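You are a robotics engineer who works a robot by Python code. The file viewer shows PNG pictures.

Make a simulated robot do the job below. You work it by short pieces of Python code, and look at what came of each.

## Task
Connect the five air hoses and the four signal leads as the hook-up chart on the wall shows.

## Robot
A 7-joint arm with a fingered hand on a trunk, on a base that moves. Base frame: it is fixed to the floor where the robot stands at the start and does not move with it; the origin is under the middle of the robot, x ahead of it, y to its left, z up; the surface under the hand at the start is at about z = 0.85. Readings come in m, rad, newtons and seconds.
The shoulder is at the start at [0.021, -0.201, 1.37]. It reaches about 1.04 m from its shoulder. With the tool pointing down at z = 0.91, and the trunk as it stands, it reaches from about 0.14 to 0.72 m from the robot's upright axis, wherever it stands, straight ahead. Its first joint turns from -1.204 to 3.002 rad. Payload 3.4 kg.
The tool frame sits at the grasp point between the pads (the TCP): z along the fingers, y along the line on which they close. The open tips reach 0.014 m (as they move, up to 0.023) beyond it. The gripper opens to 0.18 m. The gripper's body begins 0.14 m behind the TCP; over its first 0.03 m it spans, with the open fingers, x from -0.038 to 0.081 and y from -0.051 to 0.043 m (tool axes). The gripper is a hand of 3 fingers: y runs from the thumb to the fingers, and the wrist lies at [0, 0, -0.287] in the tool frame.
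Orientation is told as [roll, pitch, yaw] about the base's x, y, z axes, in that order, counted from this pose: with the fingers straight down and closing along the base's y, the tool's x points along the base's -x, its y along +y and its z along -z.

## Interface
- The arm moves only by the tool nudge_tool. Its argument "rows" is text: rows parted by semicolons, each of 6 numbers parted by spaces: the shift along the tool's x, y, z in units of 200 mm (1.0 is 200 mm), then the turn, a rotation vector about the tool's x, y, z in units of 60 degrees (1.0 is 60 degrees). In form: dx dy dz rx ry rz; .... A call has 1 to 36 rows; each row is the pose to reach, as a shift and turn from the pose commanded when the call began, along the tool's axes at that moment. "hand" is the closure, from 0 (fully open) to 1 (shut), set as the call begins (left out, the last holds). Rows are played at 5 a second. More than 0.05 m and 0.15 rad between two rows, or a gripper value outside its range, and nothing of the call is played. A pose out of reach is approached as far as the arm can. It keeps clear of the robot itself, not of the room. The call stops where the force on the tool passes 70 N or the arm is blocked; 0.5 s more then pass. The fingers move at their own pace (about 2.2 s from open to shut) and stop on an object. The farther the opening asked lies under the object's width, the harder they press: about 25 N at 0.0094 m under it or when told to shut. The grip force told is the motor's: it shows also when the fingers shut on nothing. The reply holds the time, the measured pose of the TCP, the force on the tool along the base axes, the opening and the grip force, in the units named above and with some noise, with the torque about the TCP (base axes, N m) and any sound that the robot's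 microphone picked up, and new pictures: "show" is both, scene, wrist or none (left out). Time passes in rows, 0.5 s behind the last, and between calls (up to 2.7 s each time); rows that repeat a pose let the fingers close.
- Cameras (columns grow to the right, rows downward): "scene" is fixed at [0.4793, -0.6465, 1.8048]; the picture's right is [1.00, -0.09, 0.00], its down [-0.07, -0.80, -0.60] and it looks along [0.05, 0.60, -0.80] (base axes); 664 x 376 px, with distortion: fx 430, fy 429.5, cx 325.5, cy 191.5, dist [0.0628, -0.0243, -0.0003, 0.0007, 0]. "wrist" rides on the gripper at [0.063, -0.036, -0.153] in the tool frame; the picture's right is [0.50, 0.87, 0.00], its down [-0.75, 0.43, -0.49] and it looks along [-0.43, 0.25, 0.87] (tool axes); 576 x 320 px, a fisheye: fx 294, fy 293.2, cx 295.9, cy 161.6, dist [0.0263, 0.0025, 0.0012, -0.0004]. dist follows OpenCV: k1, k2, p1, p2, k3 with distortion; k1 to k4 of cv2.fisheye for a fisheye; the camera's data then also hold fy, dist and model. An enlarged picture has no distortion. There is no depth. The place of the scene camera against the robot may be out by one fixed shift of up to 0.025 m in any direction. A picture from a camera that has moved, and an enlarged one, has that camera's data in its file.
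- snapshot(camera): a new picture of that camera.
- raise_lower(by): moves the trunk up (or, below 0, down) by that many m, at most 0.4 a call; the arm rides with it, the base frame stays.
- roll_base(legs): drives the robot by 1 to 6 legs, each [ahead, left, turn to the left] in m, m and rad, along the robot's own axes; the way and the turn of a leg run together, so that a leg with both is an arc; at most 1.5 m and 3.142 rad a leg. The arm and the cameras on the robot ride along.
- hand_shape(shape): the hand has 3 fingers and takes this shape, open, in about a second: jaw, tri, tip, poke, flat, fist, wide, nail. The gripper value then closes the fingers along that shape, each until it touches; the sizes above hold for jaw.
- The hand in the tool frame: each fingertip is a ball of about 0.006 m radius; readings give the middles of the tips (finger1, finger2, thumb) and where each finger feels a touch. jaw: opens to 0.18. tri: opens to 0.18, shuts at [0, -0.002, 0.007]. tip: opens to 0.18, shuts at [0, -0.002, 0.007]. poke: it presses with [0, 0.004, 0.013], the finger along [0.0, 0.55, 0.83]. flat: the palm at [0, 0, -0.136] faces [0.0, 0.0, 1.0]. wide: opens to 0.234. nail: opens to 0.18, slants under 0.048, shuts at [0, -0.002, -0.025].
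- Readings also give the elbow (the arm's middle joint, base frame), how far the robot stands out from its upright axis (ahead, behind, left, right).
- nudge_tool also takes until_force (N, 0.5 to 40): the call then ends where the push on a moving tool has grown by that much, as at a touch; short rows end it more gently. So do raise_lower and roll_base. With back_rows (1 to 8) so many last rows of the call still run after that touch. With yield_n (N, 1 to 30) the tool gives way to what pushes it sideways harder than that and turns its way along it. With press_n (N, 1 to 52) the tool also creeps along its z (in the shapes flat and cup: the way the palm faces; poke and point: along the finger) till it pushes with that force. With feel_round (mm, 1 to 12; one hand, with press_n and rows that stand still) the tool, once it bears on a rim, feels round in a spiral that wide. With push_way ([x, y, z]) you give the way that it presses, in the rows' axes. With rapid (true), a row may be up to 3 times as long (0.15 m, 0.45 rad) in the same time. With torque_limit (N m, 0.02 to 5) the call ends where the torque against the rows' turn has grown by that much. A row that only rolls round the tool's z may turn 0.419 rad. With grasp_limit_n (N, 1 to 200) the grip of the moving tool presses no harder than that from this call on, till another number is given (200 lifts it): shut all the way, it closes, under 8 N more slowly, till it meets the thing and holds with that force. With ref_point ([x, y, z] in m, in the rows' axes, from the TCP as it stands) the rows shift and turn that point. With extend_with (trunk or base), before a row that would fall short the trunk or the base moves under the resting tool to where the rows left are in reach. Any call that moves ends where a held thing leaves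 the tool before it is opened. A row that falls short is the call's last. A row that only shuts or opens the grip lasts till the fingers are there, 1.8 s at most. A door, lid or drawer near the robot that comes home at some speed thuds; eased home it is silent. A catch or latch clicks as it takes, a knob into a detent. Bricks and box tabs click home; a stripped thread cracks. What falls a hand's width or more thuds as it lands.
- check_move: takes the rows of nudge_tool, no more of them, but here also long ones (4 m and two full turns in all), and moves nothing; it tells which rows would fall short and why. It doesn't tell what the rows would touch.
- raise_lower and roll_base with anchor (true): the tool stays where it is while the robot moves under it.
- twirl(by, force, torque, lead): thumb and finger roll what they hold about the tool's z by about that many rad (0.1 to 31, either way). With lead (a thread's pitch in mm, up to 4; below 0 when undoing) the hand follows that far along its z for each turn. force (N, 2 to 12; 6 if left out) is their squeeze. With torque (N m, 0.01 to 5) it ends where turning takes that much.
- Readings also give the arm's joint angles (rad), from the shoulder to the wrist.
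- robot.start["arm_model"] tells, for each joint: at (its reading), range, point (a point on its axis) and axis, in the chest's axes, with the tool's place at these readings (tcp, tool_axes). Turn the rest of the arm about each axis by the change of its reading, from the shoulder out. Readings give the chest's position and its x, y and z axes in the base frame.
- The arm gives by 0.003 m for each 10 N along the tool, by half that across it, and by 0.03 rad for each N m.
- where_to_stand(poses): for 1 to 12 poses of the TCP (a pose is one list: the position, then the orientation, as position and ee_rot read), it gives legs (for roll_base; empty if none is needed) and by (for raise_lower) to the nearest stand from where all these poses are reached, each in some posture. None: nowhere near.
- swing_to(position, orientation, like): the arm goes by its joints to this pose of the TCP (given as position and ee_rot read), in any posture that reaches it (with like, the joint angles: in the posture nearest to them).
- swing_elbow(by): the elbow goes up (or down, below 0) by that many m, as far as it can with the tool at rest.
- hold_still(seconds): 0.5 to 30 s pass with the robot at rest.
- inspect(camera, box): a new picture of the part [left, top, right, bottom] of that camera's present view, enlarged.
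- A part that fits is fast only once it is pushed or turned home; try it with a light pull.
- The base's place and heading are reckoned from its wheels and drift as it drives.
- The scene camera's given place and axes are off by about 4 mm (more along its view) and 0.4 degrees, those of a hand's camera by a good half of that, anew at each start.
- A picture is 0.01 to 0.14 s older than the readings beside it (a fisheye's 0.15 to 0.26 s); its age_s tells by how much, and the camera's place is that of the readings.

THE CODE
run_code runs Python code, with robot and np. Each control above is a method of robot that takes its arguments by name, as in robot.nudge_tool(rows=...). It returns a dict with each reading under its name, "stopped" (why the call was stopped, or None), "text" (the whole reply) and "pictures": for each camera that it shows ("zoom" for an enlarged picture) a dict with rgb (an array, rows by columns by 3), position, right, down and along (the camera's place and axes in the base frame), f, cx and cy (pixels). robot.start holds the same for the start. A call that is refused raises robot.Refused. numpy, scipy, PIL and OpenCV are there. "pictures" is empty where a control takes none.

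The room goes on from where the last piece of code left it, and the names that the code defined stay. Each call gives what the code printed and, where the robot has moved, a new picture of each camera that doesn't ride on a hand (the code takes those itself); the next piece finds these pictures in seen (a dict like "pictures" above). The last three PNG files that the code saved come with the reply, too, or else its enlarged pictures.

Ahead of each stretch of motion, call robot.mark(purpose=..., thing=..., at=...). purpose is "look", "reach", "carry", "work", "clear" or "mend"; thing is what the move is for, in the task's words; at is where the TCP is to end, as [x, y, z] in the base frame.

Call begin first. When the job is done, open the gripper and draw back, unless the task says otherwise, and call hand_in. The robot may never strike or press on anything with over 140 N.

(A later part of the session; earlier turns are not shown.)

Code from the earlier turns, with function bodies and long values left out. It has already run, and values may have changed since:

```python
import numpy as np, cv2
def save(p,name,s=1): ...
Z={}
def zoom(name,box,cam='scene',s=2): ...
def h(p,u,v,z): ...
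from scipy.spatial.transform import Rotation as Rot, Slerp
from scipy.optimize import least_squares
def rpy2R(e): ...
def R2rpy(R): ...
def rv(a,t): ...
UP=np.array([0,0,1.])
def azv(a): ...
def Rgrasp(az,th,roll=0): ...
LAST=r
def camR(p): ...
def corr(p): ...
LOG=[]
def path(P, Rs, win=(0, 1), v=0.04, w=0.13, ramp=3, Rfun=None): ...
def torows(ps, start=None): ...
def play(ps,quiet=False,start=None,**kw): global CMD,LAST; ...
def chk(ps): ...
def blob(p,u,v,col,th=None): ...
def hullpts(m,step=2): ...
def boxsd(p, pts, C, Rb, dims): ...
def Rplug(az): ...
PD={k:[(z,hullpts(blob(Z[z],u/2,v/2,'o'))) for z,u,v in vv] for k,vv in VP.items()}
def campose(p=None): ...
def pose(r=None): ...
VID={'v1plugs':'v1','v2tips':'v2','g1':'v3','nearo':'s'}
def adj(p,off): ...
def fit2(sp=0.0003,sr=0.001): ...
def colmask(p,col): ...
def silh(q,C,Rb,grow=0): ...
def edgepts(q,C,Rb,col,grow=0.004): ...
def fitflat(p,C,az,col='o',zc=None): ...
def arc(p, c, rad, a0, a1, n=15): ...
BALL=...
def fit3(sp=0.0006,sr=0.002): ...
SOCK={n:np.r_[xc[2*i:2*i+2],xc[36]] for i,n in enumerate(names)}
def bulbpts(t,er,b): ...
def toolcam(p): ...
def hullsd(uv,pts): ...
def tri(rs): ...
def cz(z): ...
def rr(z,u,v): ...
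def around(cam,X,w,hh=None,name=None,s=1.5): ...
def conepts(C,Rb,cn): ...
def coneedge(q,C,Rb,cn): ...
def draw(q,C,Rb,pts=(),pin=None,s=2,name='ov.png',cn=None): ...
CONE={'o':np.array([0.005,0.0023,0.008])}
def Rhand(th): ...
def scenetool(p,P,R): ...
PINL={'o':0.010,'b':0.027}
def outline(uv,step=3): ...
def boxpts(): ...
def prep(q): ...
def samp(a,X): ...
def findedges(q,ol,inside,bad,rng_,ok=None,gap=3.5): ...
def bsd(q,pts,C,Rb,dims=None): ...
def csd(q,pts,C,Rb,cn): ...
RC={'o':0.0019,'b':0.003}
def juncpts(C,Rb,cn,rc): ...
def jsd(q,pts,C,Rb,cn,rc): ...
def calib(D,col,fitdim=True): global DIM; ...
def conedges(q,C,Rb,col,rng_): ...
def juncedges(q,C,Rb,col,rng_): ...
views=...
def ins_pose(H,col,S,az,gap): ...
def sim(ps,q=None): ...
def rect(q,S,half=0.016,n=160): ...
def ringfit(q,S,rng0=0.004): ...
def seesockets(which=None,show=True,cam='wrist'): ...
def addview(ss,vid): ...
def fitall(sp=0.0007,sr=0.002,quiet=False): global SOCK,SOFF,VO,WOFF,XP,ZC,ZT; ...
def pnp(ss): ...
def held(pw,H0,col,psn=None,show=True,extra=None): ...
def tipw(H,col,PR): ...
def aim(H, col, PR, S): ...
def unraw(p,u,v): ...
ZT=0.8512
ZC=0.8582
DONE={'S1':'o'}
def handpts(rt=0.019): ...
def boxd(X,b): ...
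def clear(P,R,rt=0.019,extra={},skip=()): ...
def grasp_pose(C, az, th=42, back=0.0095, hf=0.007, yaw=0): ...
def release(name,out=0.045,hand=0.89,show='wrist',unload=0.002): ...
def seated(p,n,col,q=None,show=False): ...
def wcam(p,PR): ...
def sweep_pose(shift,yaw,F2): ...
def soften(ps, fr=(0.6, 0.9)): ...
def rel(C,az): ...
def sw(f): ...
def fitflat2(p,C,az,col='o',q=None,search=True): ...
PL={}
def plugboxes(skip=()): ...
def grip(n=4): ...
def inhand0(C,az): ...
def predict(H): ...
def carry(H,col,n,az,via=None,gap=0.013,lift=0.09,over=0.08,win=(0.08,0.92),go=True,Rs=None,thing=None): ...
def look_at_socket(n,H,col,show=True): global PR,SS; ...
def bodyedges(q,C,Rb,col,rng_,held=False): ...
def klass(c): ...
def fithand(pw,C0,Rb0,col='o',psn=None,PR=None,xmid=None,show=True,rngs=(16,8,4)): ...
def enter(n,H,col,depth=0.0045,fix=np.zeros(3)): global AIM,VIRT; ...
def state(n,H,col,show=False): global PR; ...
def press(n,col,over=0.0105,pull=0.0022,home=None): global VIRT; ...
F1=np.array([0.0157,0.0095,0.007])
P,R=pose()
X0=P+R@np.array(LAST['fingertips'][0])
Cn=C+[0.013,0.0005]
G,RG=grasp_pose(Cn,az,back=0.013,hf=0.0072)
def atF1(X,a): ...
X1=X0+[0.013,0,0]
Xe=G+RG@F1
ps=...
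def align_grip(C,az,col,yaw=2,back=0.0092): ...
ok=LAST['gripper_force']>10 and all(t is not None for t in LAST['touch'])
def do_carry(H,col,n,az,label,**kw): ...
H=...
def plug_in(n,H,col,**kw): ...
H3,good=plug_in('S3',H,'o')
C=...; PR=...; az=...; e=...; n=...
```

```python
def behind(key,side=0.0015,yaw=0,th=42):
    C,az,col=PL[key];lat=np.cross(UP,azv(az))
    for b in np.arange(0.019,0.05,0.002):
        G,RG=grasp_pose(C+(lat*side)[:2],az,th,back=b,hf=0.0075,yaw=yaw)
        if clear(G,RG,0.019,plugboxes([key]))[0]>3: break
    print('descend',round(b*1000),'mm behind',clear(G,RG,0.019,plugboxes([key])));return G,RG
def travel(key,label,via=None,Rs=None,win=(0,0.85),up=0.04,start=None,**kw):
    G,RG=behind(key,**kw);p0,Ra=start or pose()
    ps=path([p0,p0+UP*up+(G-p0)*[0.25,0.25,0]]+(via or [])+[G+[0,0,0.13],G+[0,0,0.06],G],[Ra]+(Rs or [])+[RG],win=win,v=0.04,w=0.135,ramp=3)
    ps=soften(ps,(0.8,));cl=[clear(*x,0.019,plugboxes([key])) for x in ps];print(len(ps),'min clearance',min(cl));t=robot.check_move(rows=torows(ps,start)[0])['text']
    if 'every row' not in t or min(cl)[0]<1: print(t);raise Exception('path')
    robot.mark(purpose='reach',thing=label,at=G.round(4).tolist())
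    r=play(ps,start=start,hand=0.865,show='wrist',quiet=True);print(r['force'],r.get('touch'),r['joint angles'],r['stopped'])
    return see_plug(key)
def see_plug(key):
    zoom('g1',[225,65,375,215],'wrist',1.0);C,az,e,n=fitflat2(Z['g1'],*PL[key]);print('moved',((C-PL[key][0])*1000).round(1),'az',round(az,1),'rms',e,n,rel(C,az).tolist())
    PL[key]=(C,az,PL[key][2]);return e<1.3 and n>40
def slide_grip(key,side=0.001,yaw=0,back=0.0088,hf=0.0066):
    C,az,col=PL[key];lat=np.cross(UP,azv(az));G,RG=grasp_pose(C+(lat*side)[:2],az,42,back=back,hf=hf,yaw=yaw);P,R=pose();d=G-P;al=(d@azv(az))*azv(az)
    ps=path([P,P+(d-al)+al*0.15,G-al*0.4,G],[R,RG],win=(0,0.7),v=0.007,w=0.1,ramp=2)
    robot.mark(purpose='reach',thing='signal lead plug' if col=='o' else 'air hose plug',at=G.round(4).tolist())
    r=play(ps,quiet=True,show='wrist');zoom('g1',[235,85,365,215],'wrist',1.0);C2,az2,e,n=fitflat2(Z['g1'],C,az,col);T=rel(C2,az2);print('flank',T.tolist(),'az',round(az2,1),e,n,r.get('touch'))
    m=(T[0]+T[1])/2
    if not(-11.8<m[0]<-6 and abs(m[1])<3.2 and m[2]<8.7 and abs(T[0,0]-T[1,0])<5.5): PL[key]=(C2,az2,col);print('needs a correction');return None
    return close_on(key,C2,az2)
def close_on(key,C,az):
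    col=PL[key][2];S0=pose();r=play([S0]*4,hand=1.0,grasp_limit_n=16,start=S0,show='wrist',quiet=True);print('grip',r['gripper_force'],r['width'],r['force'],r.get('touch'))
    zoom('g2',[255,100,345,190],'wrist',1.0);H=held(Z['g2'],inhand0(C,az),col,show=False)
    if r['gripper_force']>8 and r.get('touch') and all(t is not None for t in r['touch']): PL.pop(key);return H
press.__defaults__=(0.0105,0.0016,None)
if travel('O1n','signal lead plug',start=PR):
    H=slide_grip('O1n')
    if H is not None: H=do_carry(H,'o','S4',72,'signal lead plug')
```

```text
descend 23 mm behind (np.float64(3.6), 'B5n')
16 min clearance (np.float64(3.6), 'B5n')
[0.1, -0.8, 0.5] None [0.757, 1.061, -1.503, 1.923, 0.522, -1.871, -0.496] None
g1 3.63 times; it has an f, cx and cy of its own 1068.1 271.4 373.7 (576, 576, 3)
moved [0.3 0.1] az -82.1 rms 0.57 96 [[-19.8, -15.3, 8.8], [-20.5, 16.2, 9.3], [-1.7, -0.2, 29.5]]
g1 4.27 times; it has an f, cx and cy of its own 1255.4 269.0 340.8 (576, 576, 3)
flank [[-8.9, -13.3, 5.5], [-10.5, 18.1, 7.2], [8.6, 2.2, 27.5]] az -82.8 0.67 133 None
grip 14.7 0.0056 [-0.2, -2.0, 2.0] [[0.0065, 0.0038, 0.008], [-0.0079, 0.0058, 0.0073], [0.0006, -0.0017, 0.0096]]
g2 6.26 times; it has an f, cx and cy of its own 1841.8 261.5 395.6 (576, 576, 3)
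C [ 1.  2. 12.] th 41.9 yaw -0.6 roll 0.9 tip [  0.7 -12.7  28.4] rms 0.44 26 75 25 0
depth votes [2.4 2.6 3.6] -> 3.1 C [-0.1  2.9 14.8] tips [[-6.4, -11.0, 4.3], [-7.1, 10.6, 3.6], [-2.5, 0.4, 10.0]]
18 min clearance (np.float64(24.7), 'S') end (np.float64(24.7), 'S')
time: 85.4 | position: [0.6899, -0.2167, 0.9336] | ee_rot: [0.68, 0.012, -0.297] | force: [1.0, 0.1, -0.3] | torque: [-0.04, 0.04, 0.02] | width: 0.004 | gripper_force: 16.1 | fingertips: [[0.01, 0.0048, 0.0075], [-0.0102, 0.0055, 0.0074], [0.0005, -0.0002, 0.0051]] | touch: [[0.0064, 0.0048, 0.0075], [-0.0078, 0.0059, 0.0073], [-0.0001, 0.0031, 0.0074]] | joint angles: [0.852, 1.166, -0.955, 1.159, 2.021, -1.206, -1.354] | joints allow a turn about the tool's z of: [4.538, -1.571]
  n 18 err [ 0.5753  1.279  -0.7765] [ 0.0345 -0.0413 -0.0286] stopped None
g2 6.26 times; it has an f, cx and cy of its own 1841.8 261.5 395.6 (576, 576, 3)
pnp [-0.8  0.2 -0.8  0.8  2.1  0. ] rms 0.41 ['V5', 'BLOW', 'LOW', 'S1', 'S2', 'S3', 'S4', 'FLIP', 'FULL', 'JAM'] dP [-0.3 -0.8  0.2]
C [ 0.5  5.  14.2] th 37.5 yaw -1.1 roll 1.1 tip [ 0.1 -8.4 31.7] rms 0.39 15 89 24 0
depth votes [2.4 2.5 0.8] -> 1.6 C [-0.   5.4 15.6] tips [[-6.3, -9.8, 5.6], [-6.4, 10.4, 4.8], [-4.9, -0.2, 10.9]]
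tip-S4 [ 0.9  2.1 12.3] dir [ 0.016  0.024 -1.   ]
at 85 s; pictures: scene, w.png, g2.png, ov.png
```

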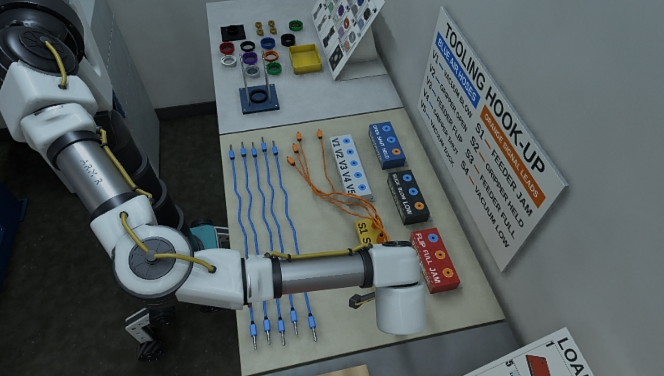

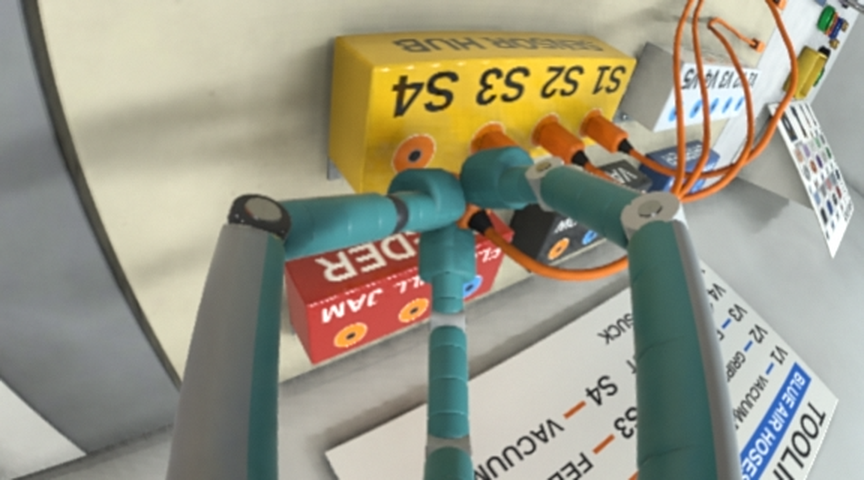

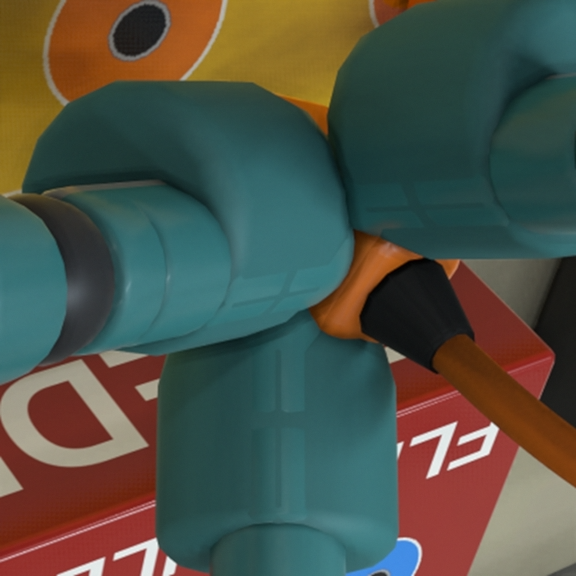

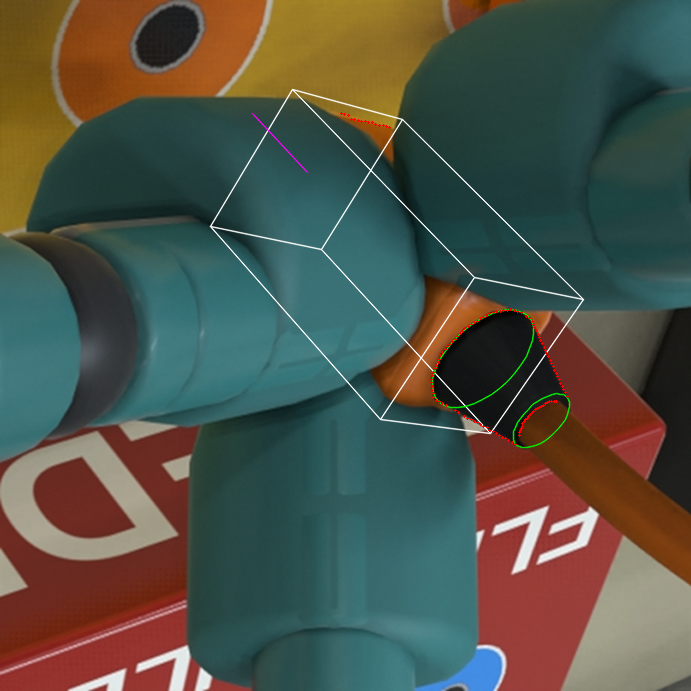

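```python
H3,good=plug_in('S4',H,'o');print(good)
def finish(n,col,vid):
    global PR
    r=release(n);around('wrist',SOCK[n]+UP*0.012,90,name='g2',s=0.8);ss=seesockets(show=False);addview(ss,vid);PR=pnp(ss);seated(Z['g2'],n,col,wcam(Z['g2'],PR))
if good:
    finish('S4','o','v10')
    zoom('h2',[255,120,345,185],s=2);zoom('h3',[270,120,450,260],s=2)
```

```text
enter: force [0.9, -0.6, 1.3] was [ 1.   0.1 -0.3] heard None stopped None
g2 6.26 times; it has an f, cx and cy of its own 1841.8 261.5 395.6 (576, 576, 3)
pnp [ 0.1  0.8 -0.2 -0.6  2.1 -1.7] rms 0.62 ['V5', 'BLOW', 'LOW', 'S1', 'S2', 'S4', 'FLIP', 'FULL', 'JAM'] dP [0.5 0.1 0.9]
C [-0.1  5.5 14.8] th 36.3 yaw -3.4 roll -0.4 tip [-1.4 -7.5 32.5] rms 0.44 14 90 25 0
depth votes [ 2.4  1.6 -0.1] -> 0.9 C [-0.4  5.8 15.6] tips [[-7.2, -9.6, 5.0], [-5.8, 10.1, 5.2], [-5.0, -0.7, 11.1]]
tip-S4 [ 0.5  0.5 -1.2] dir [ 0.04   0.01  -0.999]
False
at 87 s; pictures: scene, g2.png
```

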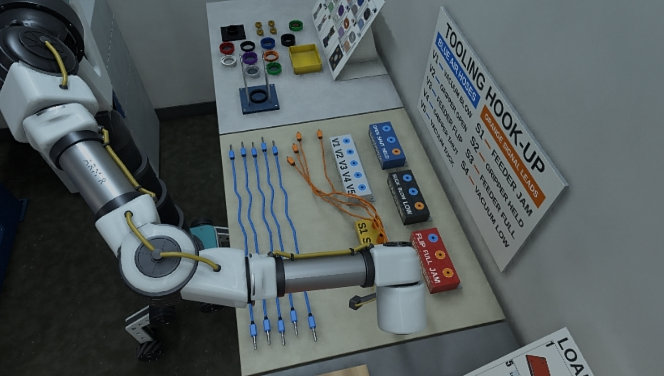

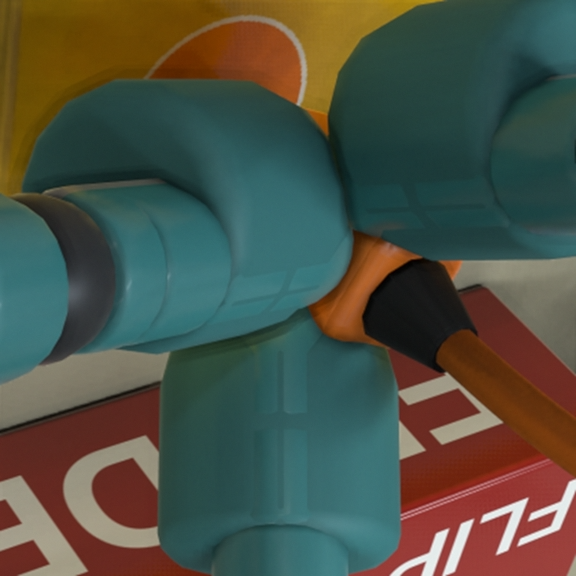

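```python
Pa,Ra=AIM;r=play([(Pa+UP*z,Ra) for z in (-0.007,-0.009)],start=VIRT,quiet=True,show='wrist');VIRT=(Pa-UP*0.009,Ra);print(r['force'],r.get('heard'))
H3,dz=state('S4',H3,'o')
if dz<-0.0028:
    r=press('S4','o',over=0.012);H3,dz=state('S4',H3,'o');good=r.get('heard') is not None and dz<-0.008
    if good:
        DONE['S4']='o';finish('S4','o','v10')
        zoom('h2',[255,120,345,185],s=2);zoom('h3',[270,120,450,260],s=2)
```

```text
[0.0, -0.8, 6.3] None
g2 6.26 times; it has an f, cx and cy of its own 1841.8 261.5 395.6 (576, 576, 3)
pnp [ 0.6  0.7 -0.6  0.2  3.   0.5] rms 0.48 ['V5', 'BLOW', 'S1', 'S2', 'S4', 'FLIP', 'FULL', 'JAM'] dP [-0.2  0.4  1.3]
C [ 0.9  5.2 12.1] th 37.8 yaw -2.6 roll 4.0 tip [-0.1 -8.3 29.5] rms 0.62 10 90 24 0
depth votes [2.4 5.4 3. ] -> 3.3 C [-0.2  6.2 15.1] tips [[-6.2, -9.1, 5.9], [-6.7, 10.3, 3.3], [-5.0, 0.5, 10.5]]
tip-S4 [ 0.  -0.6 -3.1] dir [ 0.022 -0.01  -1.   ]
press+pull: force [1.8, 0.2, -2.3] None heard snap stopped None grip 16.3
g2 6.26 times; it has an f, cx and cy of its own 1841.8 261.5 395.6 (576, 576, 3)
pnp [-0.4 -0.8 -0.7 -1.8  3.5 -1.3] rms 0.70 ['V5', 'BLOW', 'LOW', 'S1', 'S2', 'FLIP', 'FULL', 'JAM'] dP [-0.8 -0.1  0.2]
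C [ 0.5  6.2 13.9] th 38.5 yaw -0.5 roll 2.9 tip [ 0.3 -7.5 31.1] rms 0.39 5 87 25 0
depth votes [2.4 2.  0.6] -> 1.3 C [ 0.   6.6 15. ] tips [[-6.2, -9.7, 5.5], [-6.7, 10.2, 3.8], [-4.5, 0.3, 10.9]]
tip-S4 [-0.6 -0.3 -9.1] dir [-0.021 -0.012 -1.   ]
time: 91.3 | position: [0.6809, -0.244, 0.9779] | ee_rot: [0.653, 0.026, -0.3] | force: [0.6, -0.9, 0.6] | torque: [-0.01, 0.02, 0.01] | width: 0.0192 | gripper_force: 0.2 | fingertips: [[0.0137, 0.0086, 0.0069], [-0.0138, 0.0082, 0.0075], [0.0, -0.0159, 0.0069]] | joint angles: [0.911, 1.227, -0.951, 1.183, 2.014, -1.293, -1.314] | joints allow a turn about the tool's z of: [4.363, -1.571]
  n 7 err [-2.0066 -0.0352  3.1089] [ 0.1158 -0.0494  0.064 ] stopped None
pnp [ 0.3 -0.6  0.8 -0.9 -0.7 -1.8] rms 0.28 ['S1', 'S2', 'S3', 'S4', 'FULL', 'JAM'] dP [ 0.1  0.7 -0.6]
S4 gap under plug mm 0.1 xy [-0.1  0.1] edge pts 158
h2 5.80 times; it has an f, cx and cy of its own 2492.5 479.5 414.0 (377, 664, 3)
h3 2.69 times; it has an f, cx and cy of its own 1157.8 240.0 192.2 (377, 664, 3)
at 91 s; pictures: scene, g2.png, h2.png, h3.png
```

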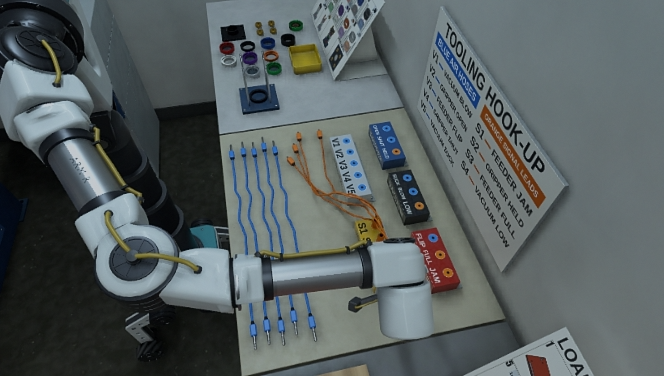

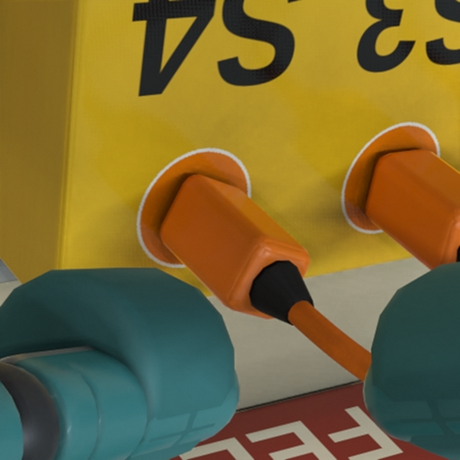

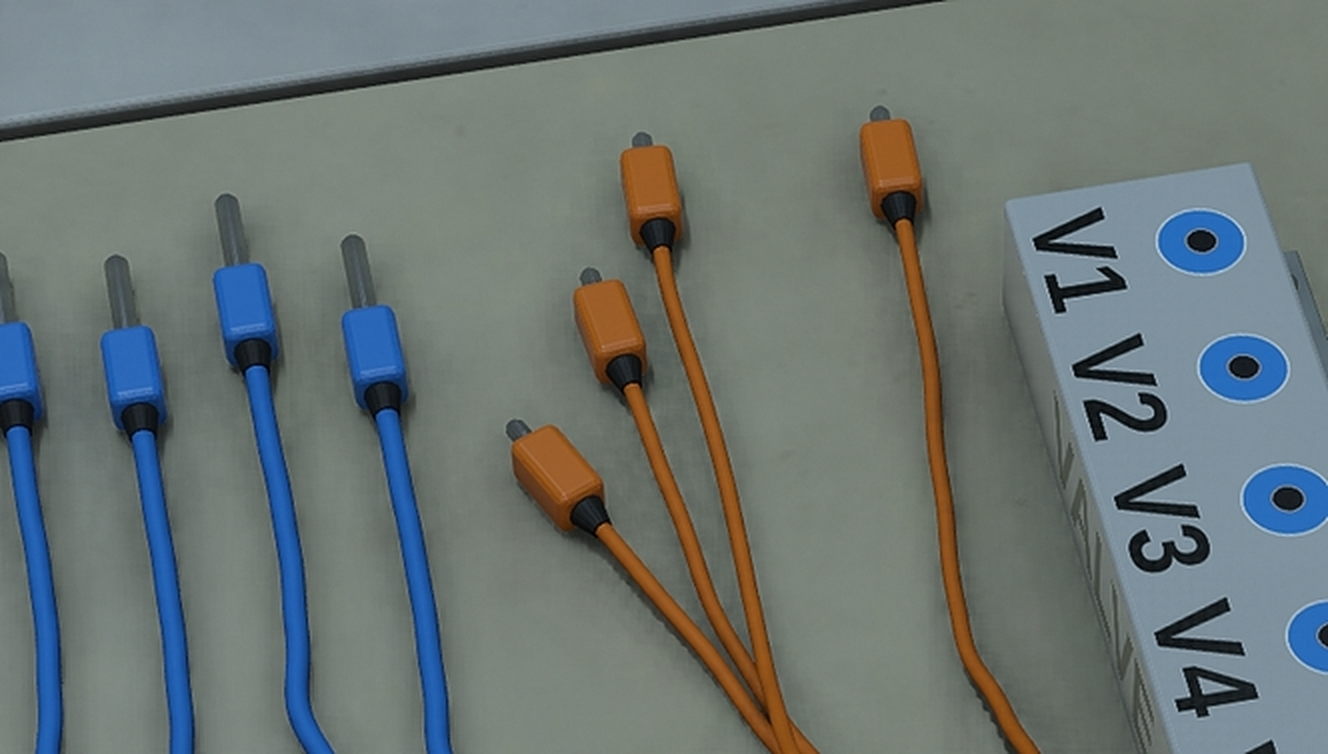

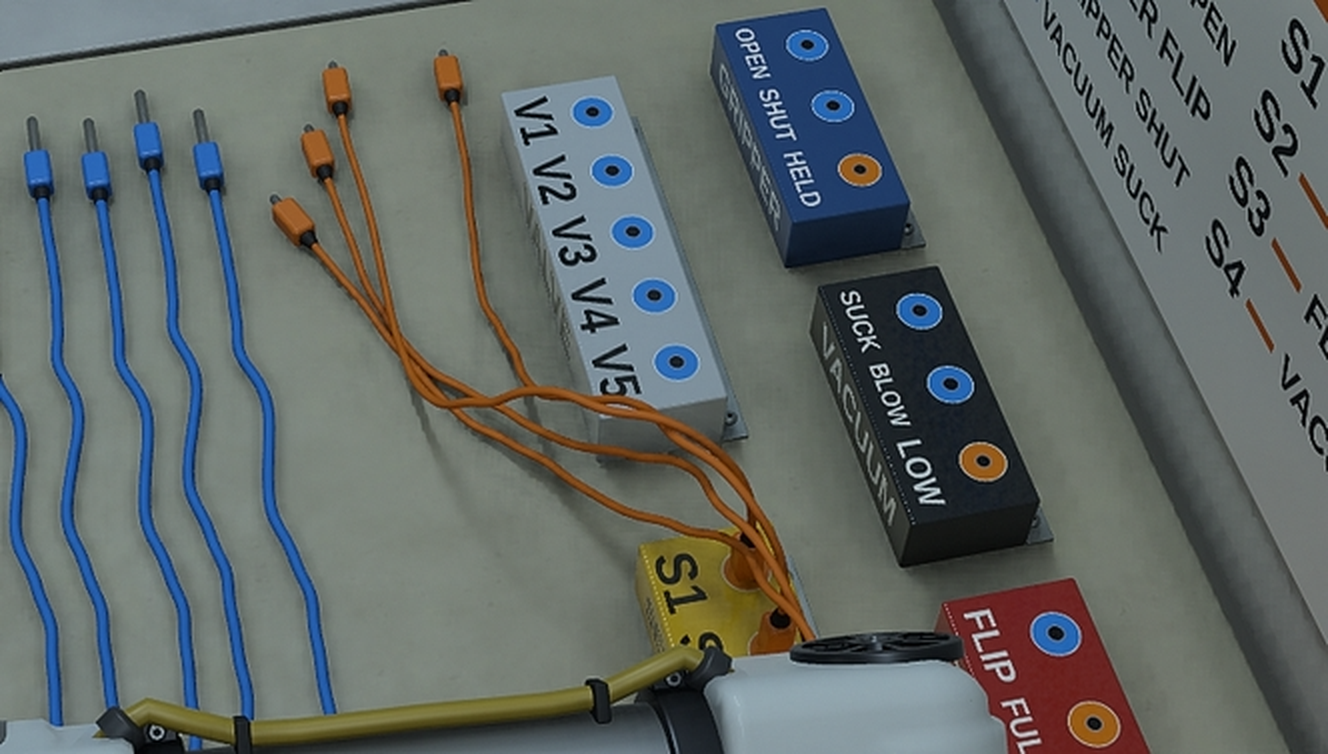

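```python
x,k0=fitall(quiet=True);ZS=SOCK['S1'][2]
p=Z['h2']
for k,(u,v,az) in dict(O1f=(557,478,128),O2f=(610,330,106),O3f=(651,192,98),O4f=(891,166,97),B5f=(375,356,99),B4f=(246,312,97),B3f=(134,375,97)).items():
    col=k[0].lower();C,az,e,n=fitflat2(p,h(corr(p),u,v,ZC),az,col);PL[k]=(C,az,col);print(k,C,round(az,1),e,n)
for k,(u,v) in dict(B2f=(258,368),B1f=(117,400)).items():
    C,az,e,n=fitflat2(Z['far'],h(corr(Z['far']),u,v,ZC),97,'b');PL[k]=(C,az,'b');print(k,C,round(az,1),e,n)
def eul(R):
    e=R2rpy(R)
    if e[2]>np.radians(100): e[2]-=2*np.pi
    return e
def eulpath(Rs,wins=None):
    E=np.array([eul(R) for R in Rs]);t=np.linspace(0,1,len(E))
    return lambda u: rpy2R([np.interp(u,t,E[:,j]) for j in range(3)])
def split(ps):
    return [ps] if len(ps)<=36 else None
def travel(key,label,via=None,Rs=None,win=(0,0.85),up=0.04,start=None,run=True,**kw):
    G,RG=behind(key,**kw);p0,Ra=start or pose()
    ps=path([p0,p0+UP*up+(G-p0)*[0.15,0.15,0]]+(via or [])+[G+[0,0,0.14],G+[0,0,0.06],G],None,win=win,v=0.045,w=0.14,ramp=3,Rfun=eulpath([Ra]+(Rs or [])+[RG]))
    ps=soften(ps,(0.8,));cl=[clear(*x,0.019,plugboxes([key])) for x in ps];print(len(ps),'min clearance',min(cl));t=robot.check_move(rows=torows(ps,start)[0])['text']
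    if 'every row' not in t or min(cl)[0]<1 or not run:
        print(t);print(np.c_[sim(ps),[x[0] for x in ps]][::3].round(2));return False
    robot.mark(purpose='reach',thing=label,at=G.round(4).tolist())
    r=play(ps,start=start,hand=0.865,show='wrist',quiet=True);print(r['force'],r.get('touch'),r['joint angles'],r['elbow'],r['stopped'])
    return see_plug(key)
travel('O1f','signal lead plug',via=[np.array([0.52,-0.08,1.1])],start=PR,side=0,run=False)
```

```text
cost 1828.1 zs 0.8907 0.0012 zc 0.8512 S1 [ 0.678  -0.0737  0.8907] pitch 0.04417435206752634
scene [ 0.0161  0.0068  0.0141 -0.0027  0.0055  0.0067] wrist [-0.0019  0.0024  0.0009  0.002  -0.0025 -0.0018] [0.0007 0.0009 0.0016 0.0021 0.0021 0.0023]
O1f [0.4757 0.1905] 119.2 0.68 39
O2f [0.4919 0.2392] 102.4 0.25 37
O3f [0.5056 0.2867] 94.0 0.61 37
O4f [0.5697 0.2902] 93.9 0.49 36
B5f [0.431  0.2361] 96.6 0.33 38
B4f [0.398  0.2543] 97.1 0.66 38
B3f [0.3689 0.235 ] 96.6 0.3 39
B2f [0.3372 0.2395] 97.5 0.76 39
B1f [0.3031 0.2315] 97.5 0.65 40
descend 19 mm behind (np.float64(32.4), 'V')
25 min clearance (np.float64(32.4), 'V')
every row is in reach
fingertips at the last pose, as now bent (base frame): [[0.496, 0.181, 0.859], [0.472, 0.167, 0.859], [0.476, 0.188, 0.877]]
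[[ 0.9   1.25 -0.96  1.24  2.02 -1.27 -1.28  0.    0.27 -0.35  1.29  0.68 -0.23  0.99]
 [ 0.87  1.46 -1.02  1.89  1.67 -1.04 -0.45  0.    0.21 -0.38  1.34  0.63 -0.16  1.02]
 [ 0.93  1.36 -1.04  2.14  1.36 -1.32  0.3   0.    0.24 -0.37  1.32  0.59 -0.1   1.03]
 [ 1.03  1.14 -1.07  2.13  1.38 -1.67  0.83  0.    0.31 -0.32  1.29  0.56 -0.05  1.03]
 [ 1.07  0.96 -1.08  2.01  1.54 -1.81  1.24  0.    0.36 -0.28  1.27  0.54  0.01  1.03]
 [ 1.04  0.88 -1.06  1.87  1.71 -1.76  1.55  0.    0.37 -0.25  1.25  0.52  0.06  1.01]
 [ 0.92  0.88 -1.01  1.82  1.82 -1.56  1.77  0.    0.35 -0.26  1.22  0.5   0.11  0.98]
 [ 0.72  0.86 -1.    1.78  1.83 -1.24  1.85  0.    0.32 -0.26  1.18  0.49  0.17  0.91]
 [ 0.68  0.81 -1.02  1.7   1.8  -1.21  1.79  0.    0.32 -0.24  1.16  0.48  0.17  0.87]]
at 91 s; pictures: scene
```

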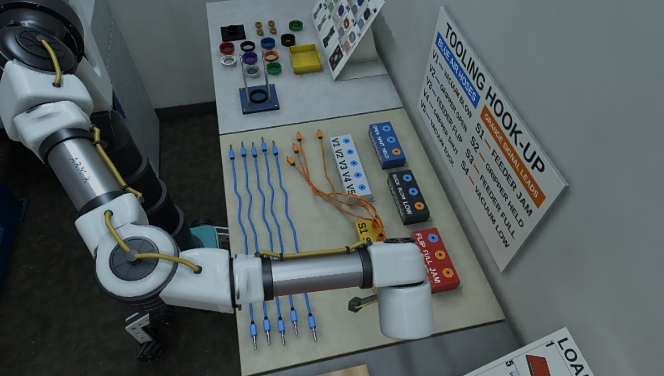

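```python
old=views[1][0];nom=LOG[1]['pictures']['wrist']
Z['cal3']=dict(rgb=old['rgb'],f=old['f'],cx=old['cx'],cy=old['cy'],position=nom['position'],right=nom['right'],down=nom['down'],along=nom['along']);print(nom['position'],old['f'])
VID['cal3']='v3'
for k in PD: PD[k]=[('cal3' if z=='g1' else z,pp) for z,pp in PD[k]]
BALL=[(('cal3' if b[0]=='g1' else b[0]),)+tuple(b[1:]) for b in BALL]
print([z for k in PD for z,pp in PD[k]],[b[0] for b in BALL])
SOFF=np.array([0.0175,0.0089,0.012,-0.0023,0.0054,0.0056]);WOFF=np.array([-0.0008,0.0009,0.002,0.0012,-0.002,-0.0028])
x,k0=fitall();ZS=SOCK['S1'][2]
def remeasure(p,keys):
    for k in keys:
        C,az,e,n=fitflat2(p,*PL[k]);print(k,C,round(az,1),e,n,'moved',((C-PL[k][0])*1000).round(1));PL[k]=(C,az,PL[k][2])
remeasure(Z['h2'],['O1f','O2f','O3f','O4f','B5f','B4f','B3f']);remeasure(Z['far'],['B2f','B1f'])
PR=pnp(seesockets(show=False));save(Z['h2'],'x.png',0.3)
```

```text
[ 0.5093 -0.1785  1.0199] 1255.4
['v1plugs', 'nearo', 'v1plugs', 'nearo', 'v1plugs', 'nearo', 'cal3', 'g5', 'v1plugs', 'nearo', 'v2tips', 'cal3'] ['f2', 'v2tips', 'v2tips', 'v2tips', 'cal3', 'g5', 'f1s_b']
cost 98.5 zs 0.8919 0.0006 zc 0.8579 S1 [ 0.6784 -0.0735  0.8919] pitch 0.04394725124252291
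scene [ 0.0172  0.0084  0.012  -0.0022  0.0052  0.0056] wrist [-0.0007  0.0008  0.0022  0.0016 -0.0021 -0.0031] [0.0004 0.0004 0.0007 0.0015 0.0015 0.0016]
{'v1': array([-0.4, -1.1, -0.6,  0.1,  0.2,  0.7]), 'v10': array([-0.2, -0.4,  0.1, -0. , -0.1, -0.6]), 'v2': array([ 0.9,  0.1,  0.6,  0.2,  0.5, -0. ]), 'v3': array([-0.4, -1.2, -0.4,  0.3, -0.1, -0.1]), 'v5': array([ 0.2,  0.1, -0. , -0.1,  0. , -0. ]), 'v6': array([-0.6,  1.3, -0.9,  0.4, -1.3,  0. ]), 'v7': array([-0. , -0.3,  0.5, -0.1, -0. ,  0.3]), 'v8': array([-0.2,  0.6,  0.3, -0.1,  0.3, -0.3]), 'v9': array([ 0.4, -0.1,  0.4,  0. ,  0.3, -0.2])}
O1f [0.4765 0.1909] 119.2 0.67 39 moved [0.7 0.5]
O2f [0.4925 0.2396] 102.4 0.22 37 moved [0.6 0.4]
O3f [0.5061 0.2871] 94.1 0.59 37 moved [0.6 0.4]
O4f [0.5701 0.2906] 94.1 0.49 36 moved [0.4 0.4]
B5f [0.4317 0.2364] 96.9 0.34 37 moved [0.8 0.3]
B4f [0.3988 0.2545] 97.0 0.68 37 moved [0.8 0.2]
B3f [0.3698 0.2352] 96.7 0.3 39 moved [0.9 0.2]
B2f [0.3381 0.2397] 97.8 0.75 39 moved [0.9 0.2]
B1f [0.3041 0.2317] 97.6 0.55 41 moved [1.  0.2]
pnp [ 0.1 -0.7  0.2 -0.9 -0.8 -1.4] rms 0.23 ['S1', 'S2', 'S3', 'S4', 'FULL', 'JAM'] dP [-0.3  0.1 -0.5]
at 91 s; pictures: x.png
```

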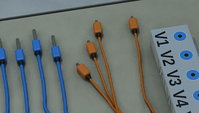

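```python
ZC=0.858;ZT=0.851
ok=travel('O1f','signal lead plug',via=[np.array([0.48,-0.12,1.14])],start=PR,side=0,up=0.06)
save(LAST['pictures']['wrist'],'w.png',1.5);print(ok)
```

```text
descend 19 mm behind (np.float64(31.6), 'V')
25 min clearance (np.float64(31.6), 'V')
[0.6, -0.1, 1.9] None [0.693, 0.815, -1.037, 1.712, 1.799, -1.204, 1.798] [0.3199, -0.2429, 1.1618] None
g1 3.63 times; it has an f, cx and cy of its own 1068.1 271.4 373.7 (576, 576, 3)
moved [1.4 0.6] az 119.9 rms 0.54 90 [[-18.1, -12.6, 7.4], [-18.1, 19.9, 7.3], [0.3, 3.2, 28.0]]
True
at 98 s; pictures: scene, g1.png, w.png
```

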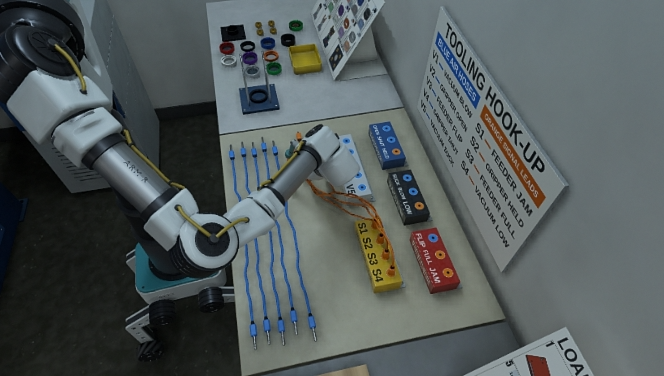

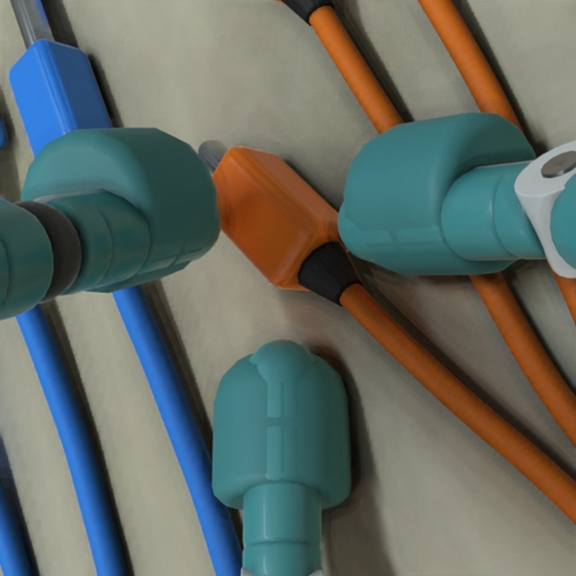

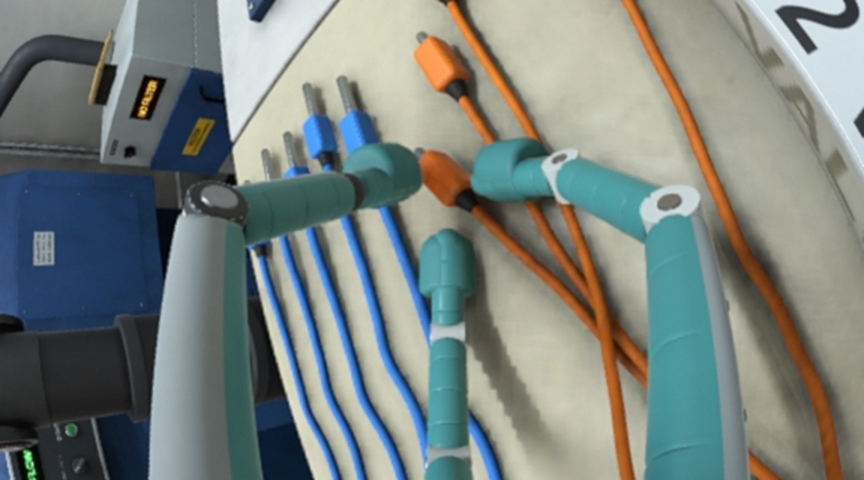

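```python
H=slide_grip('O1f',side=0)
def carry(H,col,n,az,ctrl=None,gap=0.013,over=0.09,win=(0.08,0.92),Rs=None,anchor=None):
    Pi,Ri=ins_pose(H,col,SOCK[n],az,gap);p0,Ra=pose()
    ctrl=[p0+UP*0.09] if ctrl is None else ctrl
    ps=path([p0]+ctrl+[Pi+UP*over,Pi],None,win=win,v=0.04,w=0.13,ramp=3,Rfun=eulpath([Ra]+(Rs or [])+[Ri]))
    ps=soften(ps,(0.85,));cl=[clear(*x,0.011) for x in ps];print(len(ps),'min clearance',min(cl),'end',cl[-1])
    if anchor is not None: print('cable span',[round(np.linalg.norm(x[0]-anchor),2) for x in ps][::2])
    return ps
if H is not None:
    Hp=predict(H);p0=pose()[0]
    ps=carry(Hp,'o','LOW',-50,ctrl=[p0+[-0.02,-0.03,0.05],np.array([0.30,0.08,0.98]),np.array([0.45,0.0,1.2]),np.array([0.75,-0.03,1.14])],anchor=SOCK['S4']+UP*0.04)
    chk(ps);print(np.c_[sim(ps),[x[0] for x in ps]][::2].round(2))
```

```text
g1 4.27 times; it has an f, cx and cy of its own 1255.4 269.0 340.8 (576, 576, 3)
flank [[-11.3, -17.2, 8.5], [-10.5, 14.2, 9.0], [8.2, -2.1, 29.8]] az 119.3 0.73 138 None
needs a correction
at 99 s; pictures: scene, g1.png
```

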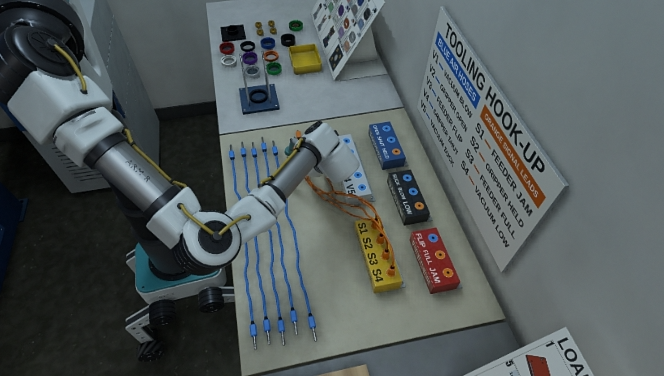

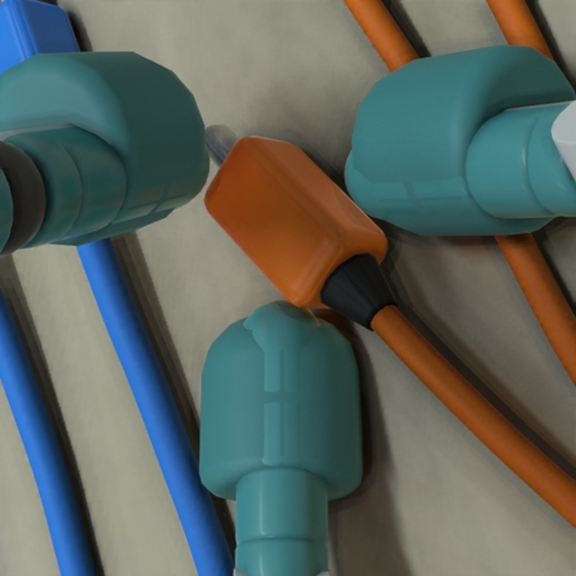

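```python
def fitfree(p,C,az,col,sz=0.001):
    q=corr(p);y=np.r_[C[:2],ZC,az/1000]
    for rg in (5,3):
        bp=bodyedges(q,y[:3],Rplug(y[3]*1000),col,rg);jp=juncedges(q,y[:3],Rplug(y[3]*1000),col,rg)
        s=least_squares(lambda y:np.r_[bsd(q,bp,y[:3],Rplug(y[3]*1000))/3,jsd(q,jp,y[:3],Rplug(y[3]*1000),CONE[col],RC[col])/3,(y[2]-ZC)/sz],y,x_scale=0.001,loss='soft_l1',f_scale=0.5);y=s.x
    return y[:3],y[3]*1000
C,az,col=PL['O1f'];print(fitfree(Z['g1'],C,az,col,1),fitfree(Z['g1'],C,az,col))
print(fitfree(Z['g5'],[0.584,-0.2686],-83.3,'o',1),fitfree(Z['cal3'],[0.5844,-0.2669],-83.3,'o',1),fitfree(Z['v2tips'],[0.638,-0.2802],-83.3,'o',1))
for v,i in (('v2',0),('v3',1)): print(v,camR(LOG[i]['pictures']['wrist'])@VO[v][:3],np.array(LOG[i]['position'])-campose(LOG[i]['pictures']['wrist'])[0])
print(camR(Z['g5'])@VO['v5'][:3]);print(pose()[0],LAST['position'],LAST['force'])
```

```text
(array([0.4786, 0.1915, 0.859 ]), np.float64(119.68002461780961)) (array([0.4785, 0.1916, 0.8589]), np.float64(119.63109617535349))
(array([ 0.5843, -0.2684,  0.8579]), np.float64(-83.25458032243957)) (array([ 0.5849, -0.267 ,  0.8574]), np.float64(-83.44711245306804)) (array([ 0.6357, -0.278 ,  0.8626]), np.float64(-82.01165174552668))
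v2 [-0.0002  0.0004 -0.001 ] [-0.0006  0.0002 -0.0014]
v3 [-0.0008 -0.0009  0.0006] [-0.0009 -0.001  -0.0006]
[-0.0001  0.0002 -0.0001]
[0.4844 0.1842 0.8714] [0.4849, 0.1843, 0.8689] [-0.7, -1.7, 5.2]
at 99 s; pictures: none, as the robot has not moved
```

```python
H=close_on('O1f',C,az)
Hp=predict(H);p0=pose()[0]
ps=carry(Hp,'o','LOW',-50,ctrl=[p0+[-0.02,-0.03,0.05],np.array([0.30,0.08,0.98]),np.array([0.45,0.0,1.2]),np.array([0.75,-0.03,1.14])],anchor=SOCK['S4']+UP*0.04)
chk(ps);print(np.c_[sim(ps),[x[0] for x in ps]][::2].round(2))
```

```text
grip 14.4 0.0061 [-0.7, 0.8, 2.1] [[0.0058, 0.0044, 0.0077], [-0.008, 0.0044, 0.0072], [0.0003, -0.0011, 0.0102]]
g2 6.26 times; it has an f, cx and cy of its own 1841.8 261.5 395.6 (576, 576, 3)
C [ 0.2  1.6 15.2] th 42.7 yaw 1.0 roll 7.2 tip [  0.6 -13.3  31.4] rms 0.81 28 56 25 0
depth votes [2.4 6.3 0.4] -> 1.7 C [-0.4  2.1 16.7] tips [[-8.2, -8.6, 6.8], [-9.2, 10.9, 2.4], [-5.0, 0.8, 11.5]]
21 min clearance (np.float64(26.3), 'Vac') end (np.float64(26.3), 'Vac')
cable span [np.float64(0.44), np.float64(0.43), np.float64(0.41), np.float64(0.38), np.float64(0.34), np.float64(0.3), np.float64(0.26), np.float64(0.23), np.float64(0.22), np.float64(0.22), np.float64(0.22)]
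21 every row is in reach
fingertips at the last pose, as now bent (base frame): [[0.807, -0.009, 0.934], [0.794, -0.025, 0.935], [0.796, -0.012, 0.931]]
[[ 0.69  0.83 -1.03  1.74  1.81 -1.21  1.8   0.    0.32 -0.25  1.16  0.48  0.18  0.88]
 [ 0.68  0.99 -1.    1.95  1.83 -1.2   1.89  0.    0.3  -0.29  1.2   0.44  0.15  0.92]
 [ 0.76  1.13 -0.98  2.18  1.77 -1.29  2.06  0.    0.29 -0.32  1.25  0.43  0.1   0.98]
 [ 0.93  1.13 -0.96  2.26  1.7  -1.52  2.19  0.    0.3  -0.32  1.27  0.45  0.06  1.04]
 [ 1.08  1.05 -0.99  2.23  1.59 -1.74  2.21  0.    0.34 -0.3   1.28  0.51  0.04  1.08]
 [ 1.18  0.94 -1.08  2.13  1.38 -1.89  2.14  0.    0.37 -0.27  1.29  0.57  0.01  1.09]
 [ 1.23  0.85 -1.22  2.    1.11 -1.91  2.01  0.    0.39 -0.24  1.29  0.65 -0.    1.09]
 [ 1.24  0.76 -1.37  1.83  0.84 -1.82  1.92  0.    0.41 -0.21  1.28  0.72 -0.01  1.06]
 [ 1.2   0.67 -1.49  1.62  0.64 -1.67  1.89  0.    0.42 -0.18  1.26  0.77 -0.02  1.01]
 [ 1.14  0.6  -1.54  1.46  0.57 -1.54  1.91  0.    0.42 -0.15  1.23  0.79 -0.01  0.95]
 [ 1.13  0.59 -1.55  1.44  0.56 -1.52  1.91  0.    0.42 -0.15  1.23  0.79 -0.01  0.94]]
at 101 s; pictures: scene, g2.png
```

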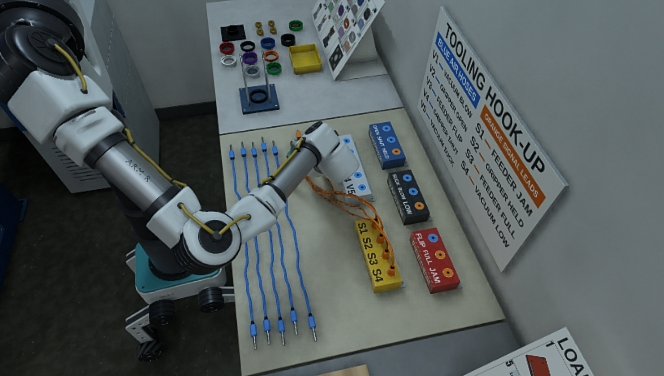

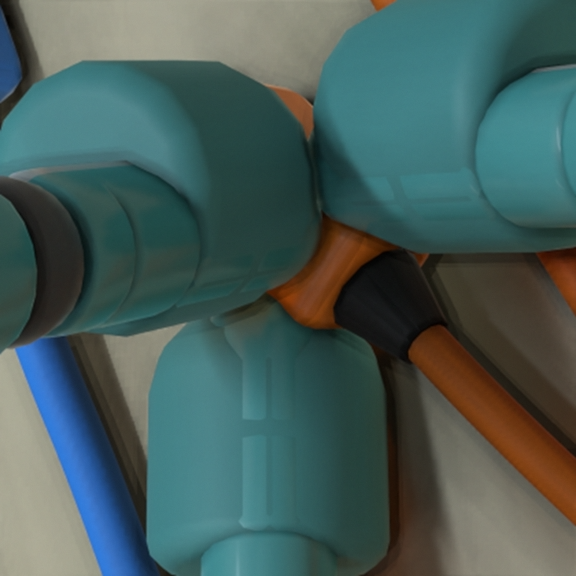

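```python
def unroll(H):
    p=H[1][:,0];s=np.array([-1.,0,0]) if H[1][0,1]<0 else np.array([1.,0,0]);y=s-p*(s@p);y/=np.linalg.norm(y);return H[0],np.c_[p,y,np.cross(p,y)]
def predict(H):
    return unroll((H[0]+np.array([0,0.002,0]),Rot.from_rotvec([-np.radians(3.8),0,0]).as_matrix()@H[1]))
def run_carry(ps,Hp,col,n):
    robot.mark(purpose='carry',thing=('signal lead plug' if col=='o' else 'air hose plug')+' to '+n,at=(ps[-1][0]-UP*(0.013+PINL[col])).round(4).tolist())
    r=play(ps,show='wrist');save(r['pictures']['wrist'],'w.png',1.5)
    H=look_at_socket(n,Hp,col);around('scene',SOCK[n]+UP*0.03,90,name='h2',s=1.5);return H
Hp=predict(H)
ps=carry(Hp,'o','LOW',-50,ctrl=[p0+[-0.02,-0.03,0.05],np.array([0.30,0.08,0.98]),np.array([0.45,0.0,1.2]),np.array([0.75,-0.03,1.14])])
H=run_carry(ps,Hp,'o','LOW');save(LAST['pictures']['wrist'],'w.png',1.5)
```

```text
21 min clearance (np.float64(26.4), 'Vac') end (np.float64(26.4), 'Vac')
time: 106.0 | position: [0.7952, -0.0106, 0.9388] | ee_rot: [0.675, -0.022, -2.44] | force: [-0.7, 0.1, -0.3] | torque: [0.0, 0.01, 0.05] | width: 0.0002 | gripper_force: 13.8 | fingertips: [[-0.0088, -0.0136, -0.0019], [0.0038, -0.0031, 0.0027], [-0.0003, 0.018, -0.0022]] | joint angles: [1.236, 0.529, -1.67, 1.368, 0.707, -1.557, 2.035] | joints allow a turn about the tool's z of: [1.92, -5.236] | stopped in row 21: the held thing left the tool; the commanded pose is now the measured one
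  n 21 err [1.3332 2.0498 1.8752] [-0.1485  0.3534  0.2044] stopped stopped in row 21: the held thing left the tool; the commanded pose is now the measured one
g2 6.26 times; it has an f, cx and cy of its own 1841.8 261.5 395.6 (576, 576, 3)
pnp [-0.7  2.5 -0.1  0.9  1.6  1.8] rms 0.84 ['V5', 'BLOW', 'LOW', 'S3', 'S4', 'FULL', 'JAM'] dP [-1.6 -1.1  1.5]
C [-0.4  4.1 16.7] th 38.9 yaw 1.0 roll -0.0 tip [ 0.  -9.7 33.8] rms 0.00 0 0 0 0
depth votes [ 2.4  5.6 12. ] -> 8.2 C [-3.3  6.4 24. ] tips [[-7.7, 5.4, 31.9], [-10.5, -7.3, 20.8], [-27.6, -3.5, 7.5]]
tip-LOW [ 1.5 -6.  12.4] dir [-0.004 -0.003 -1.   ]
at 109 s; pictures: scene, ov.png, h2.png, w.png
```

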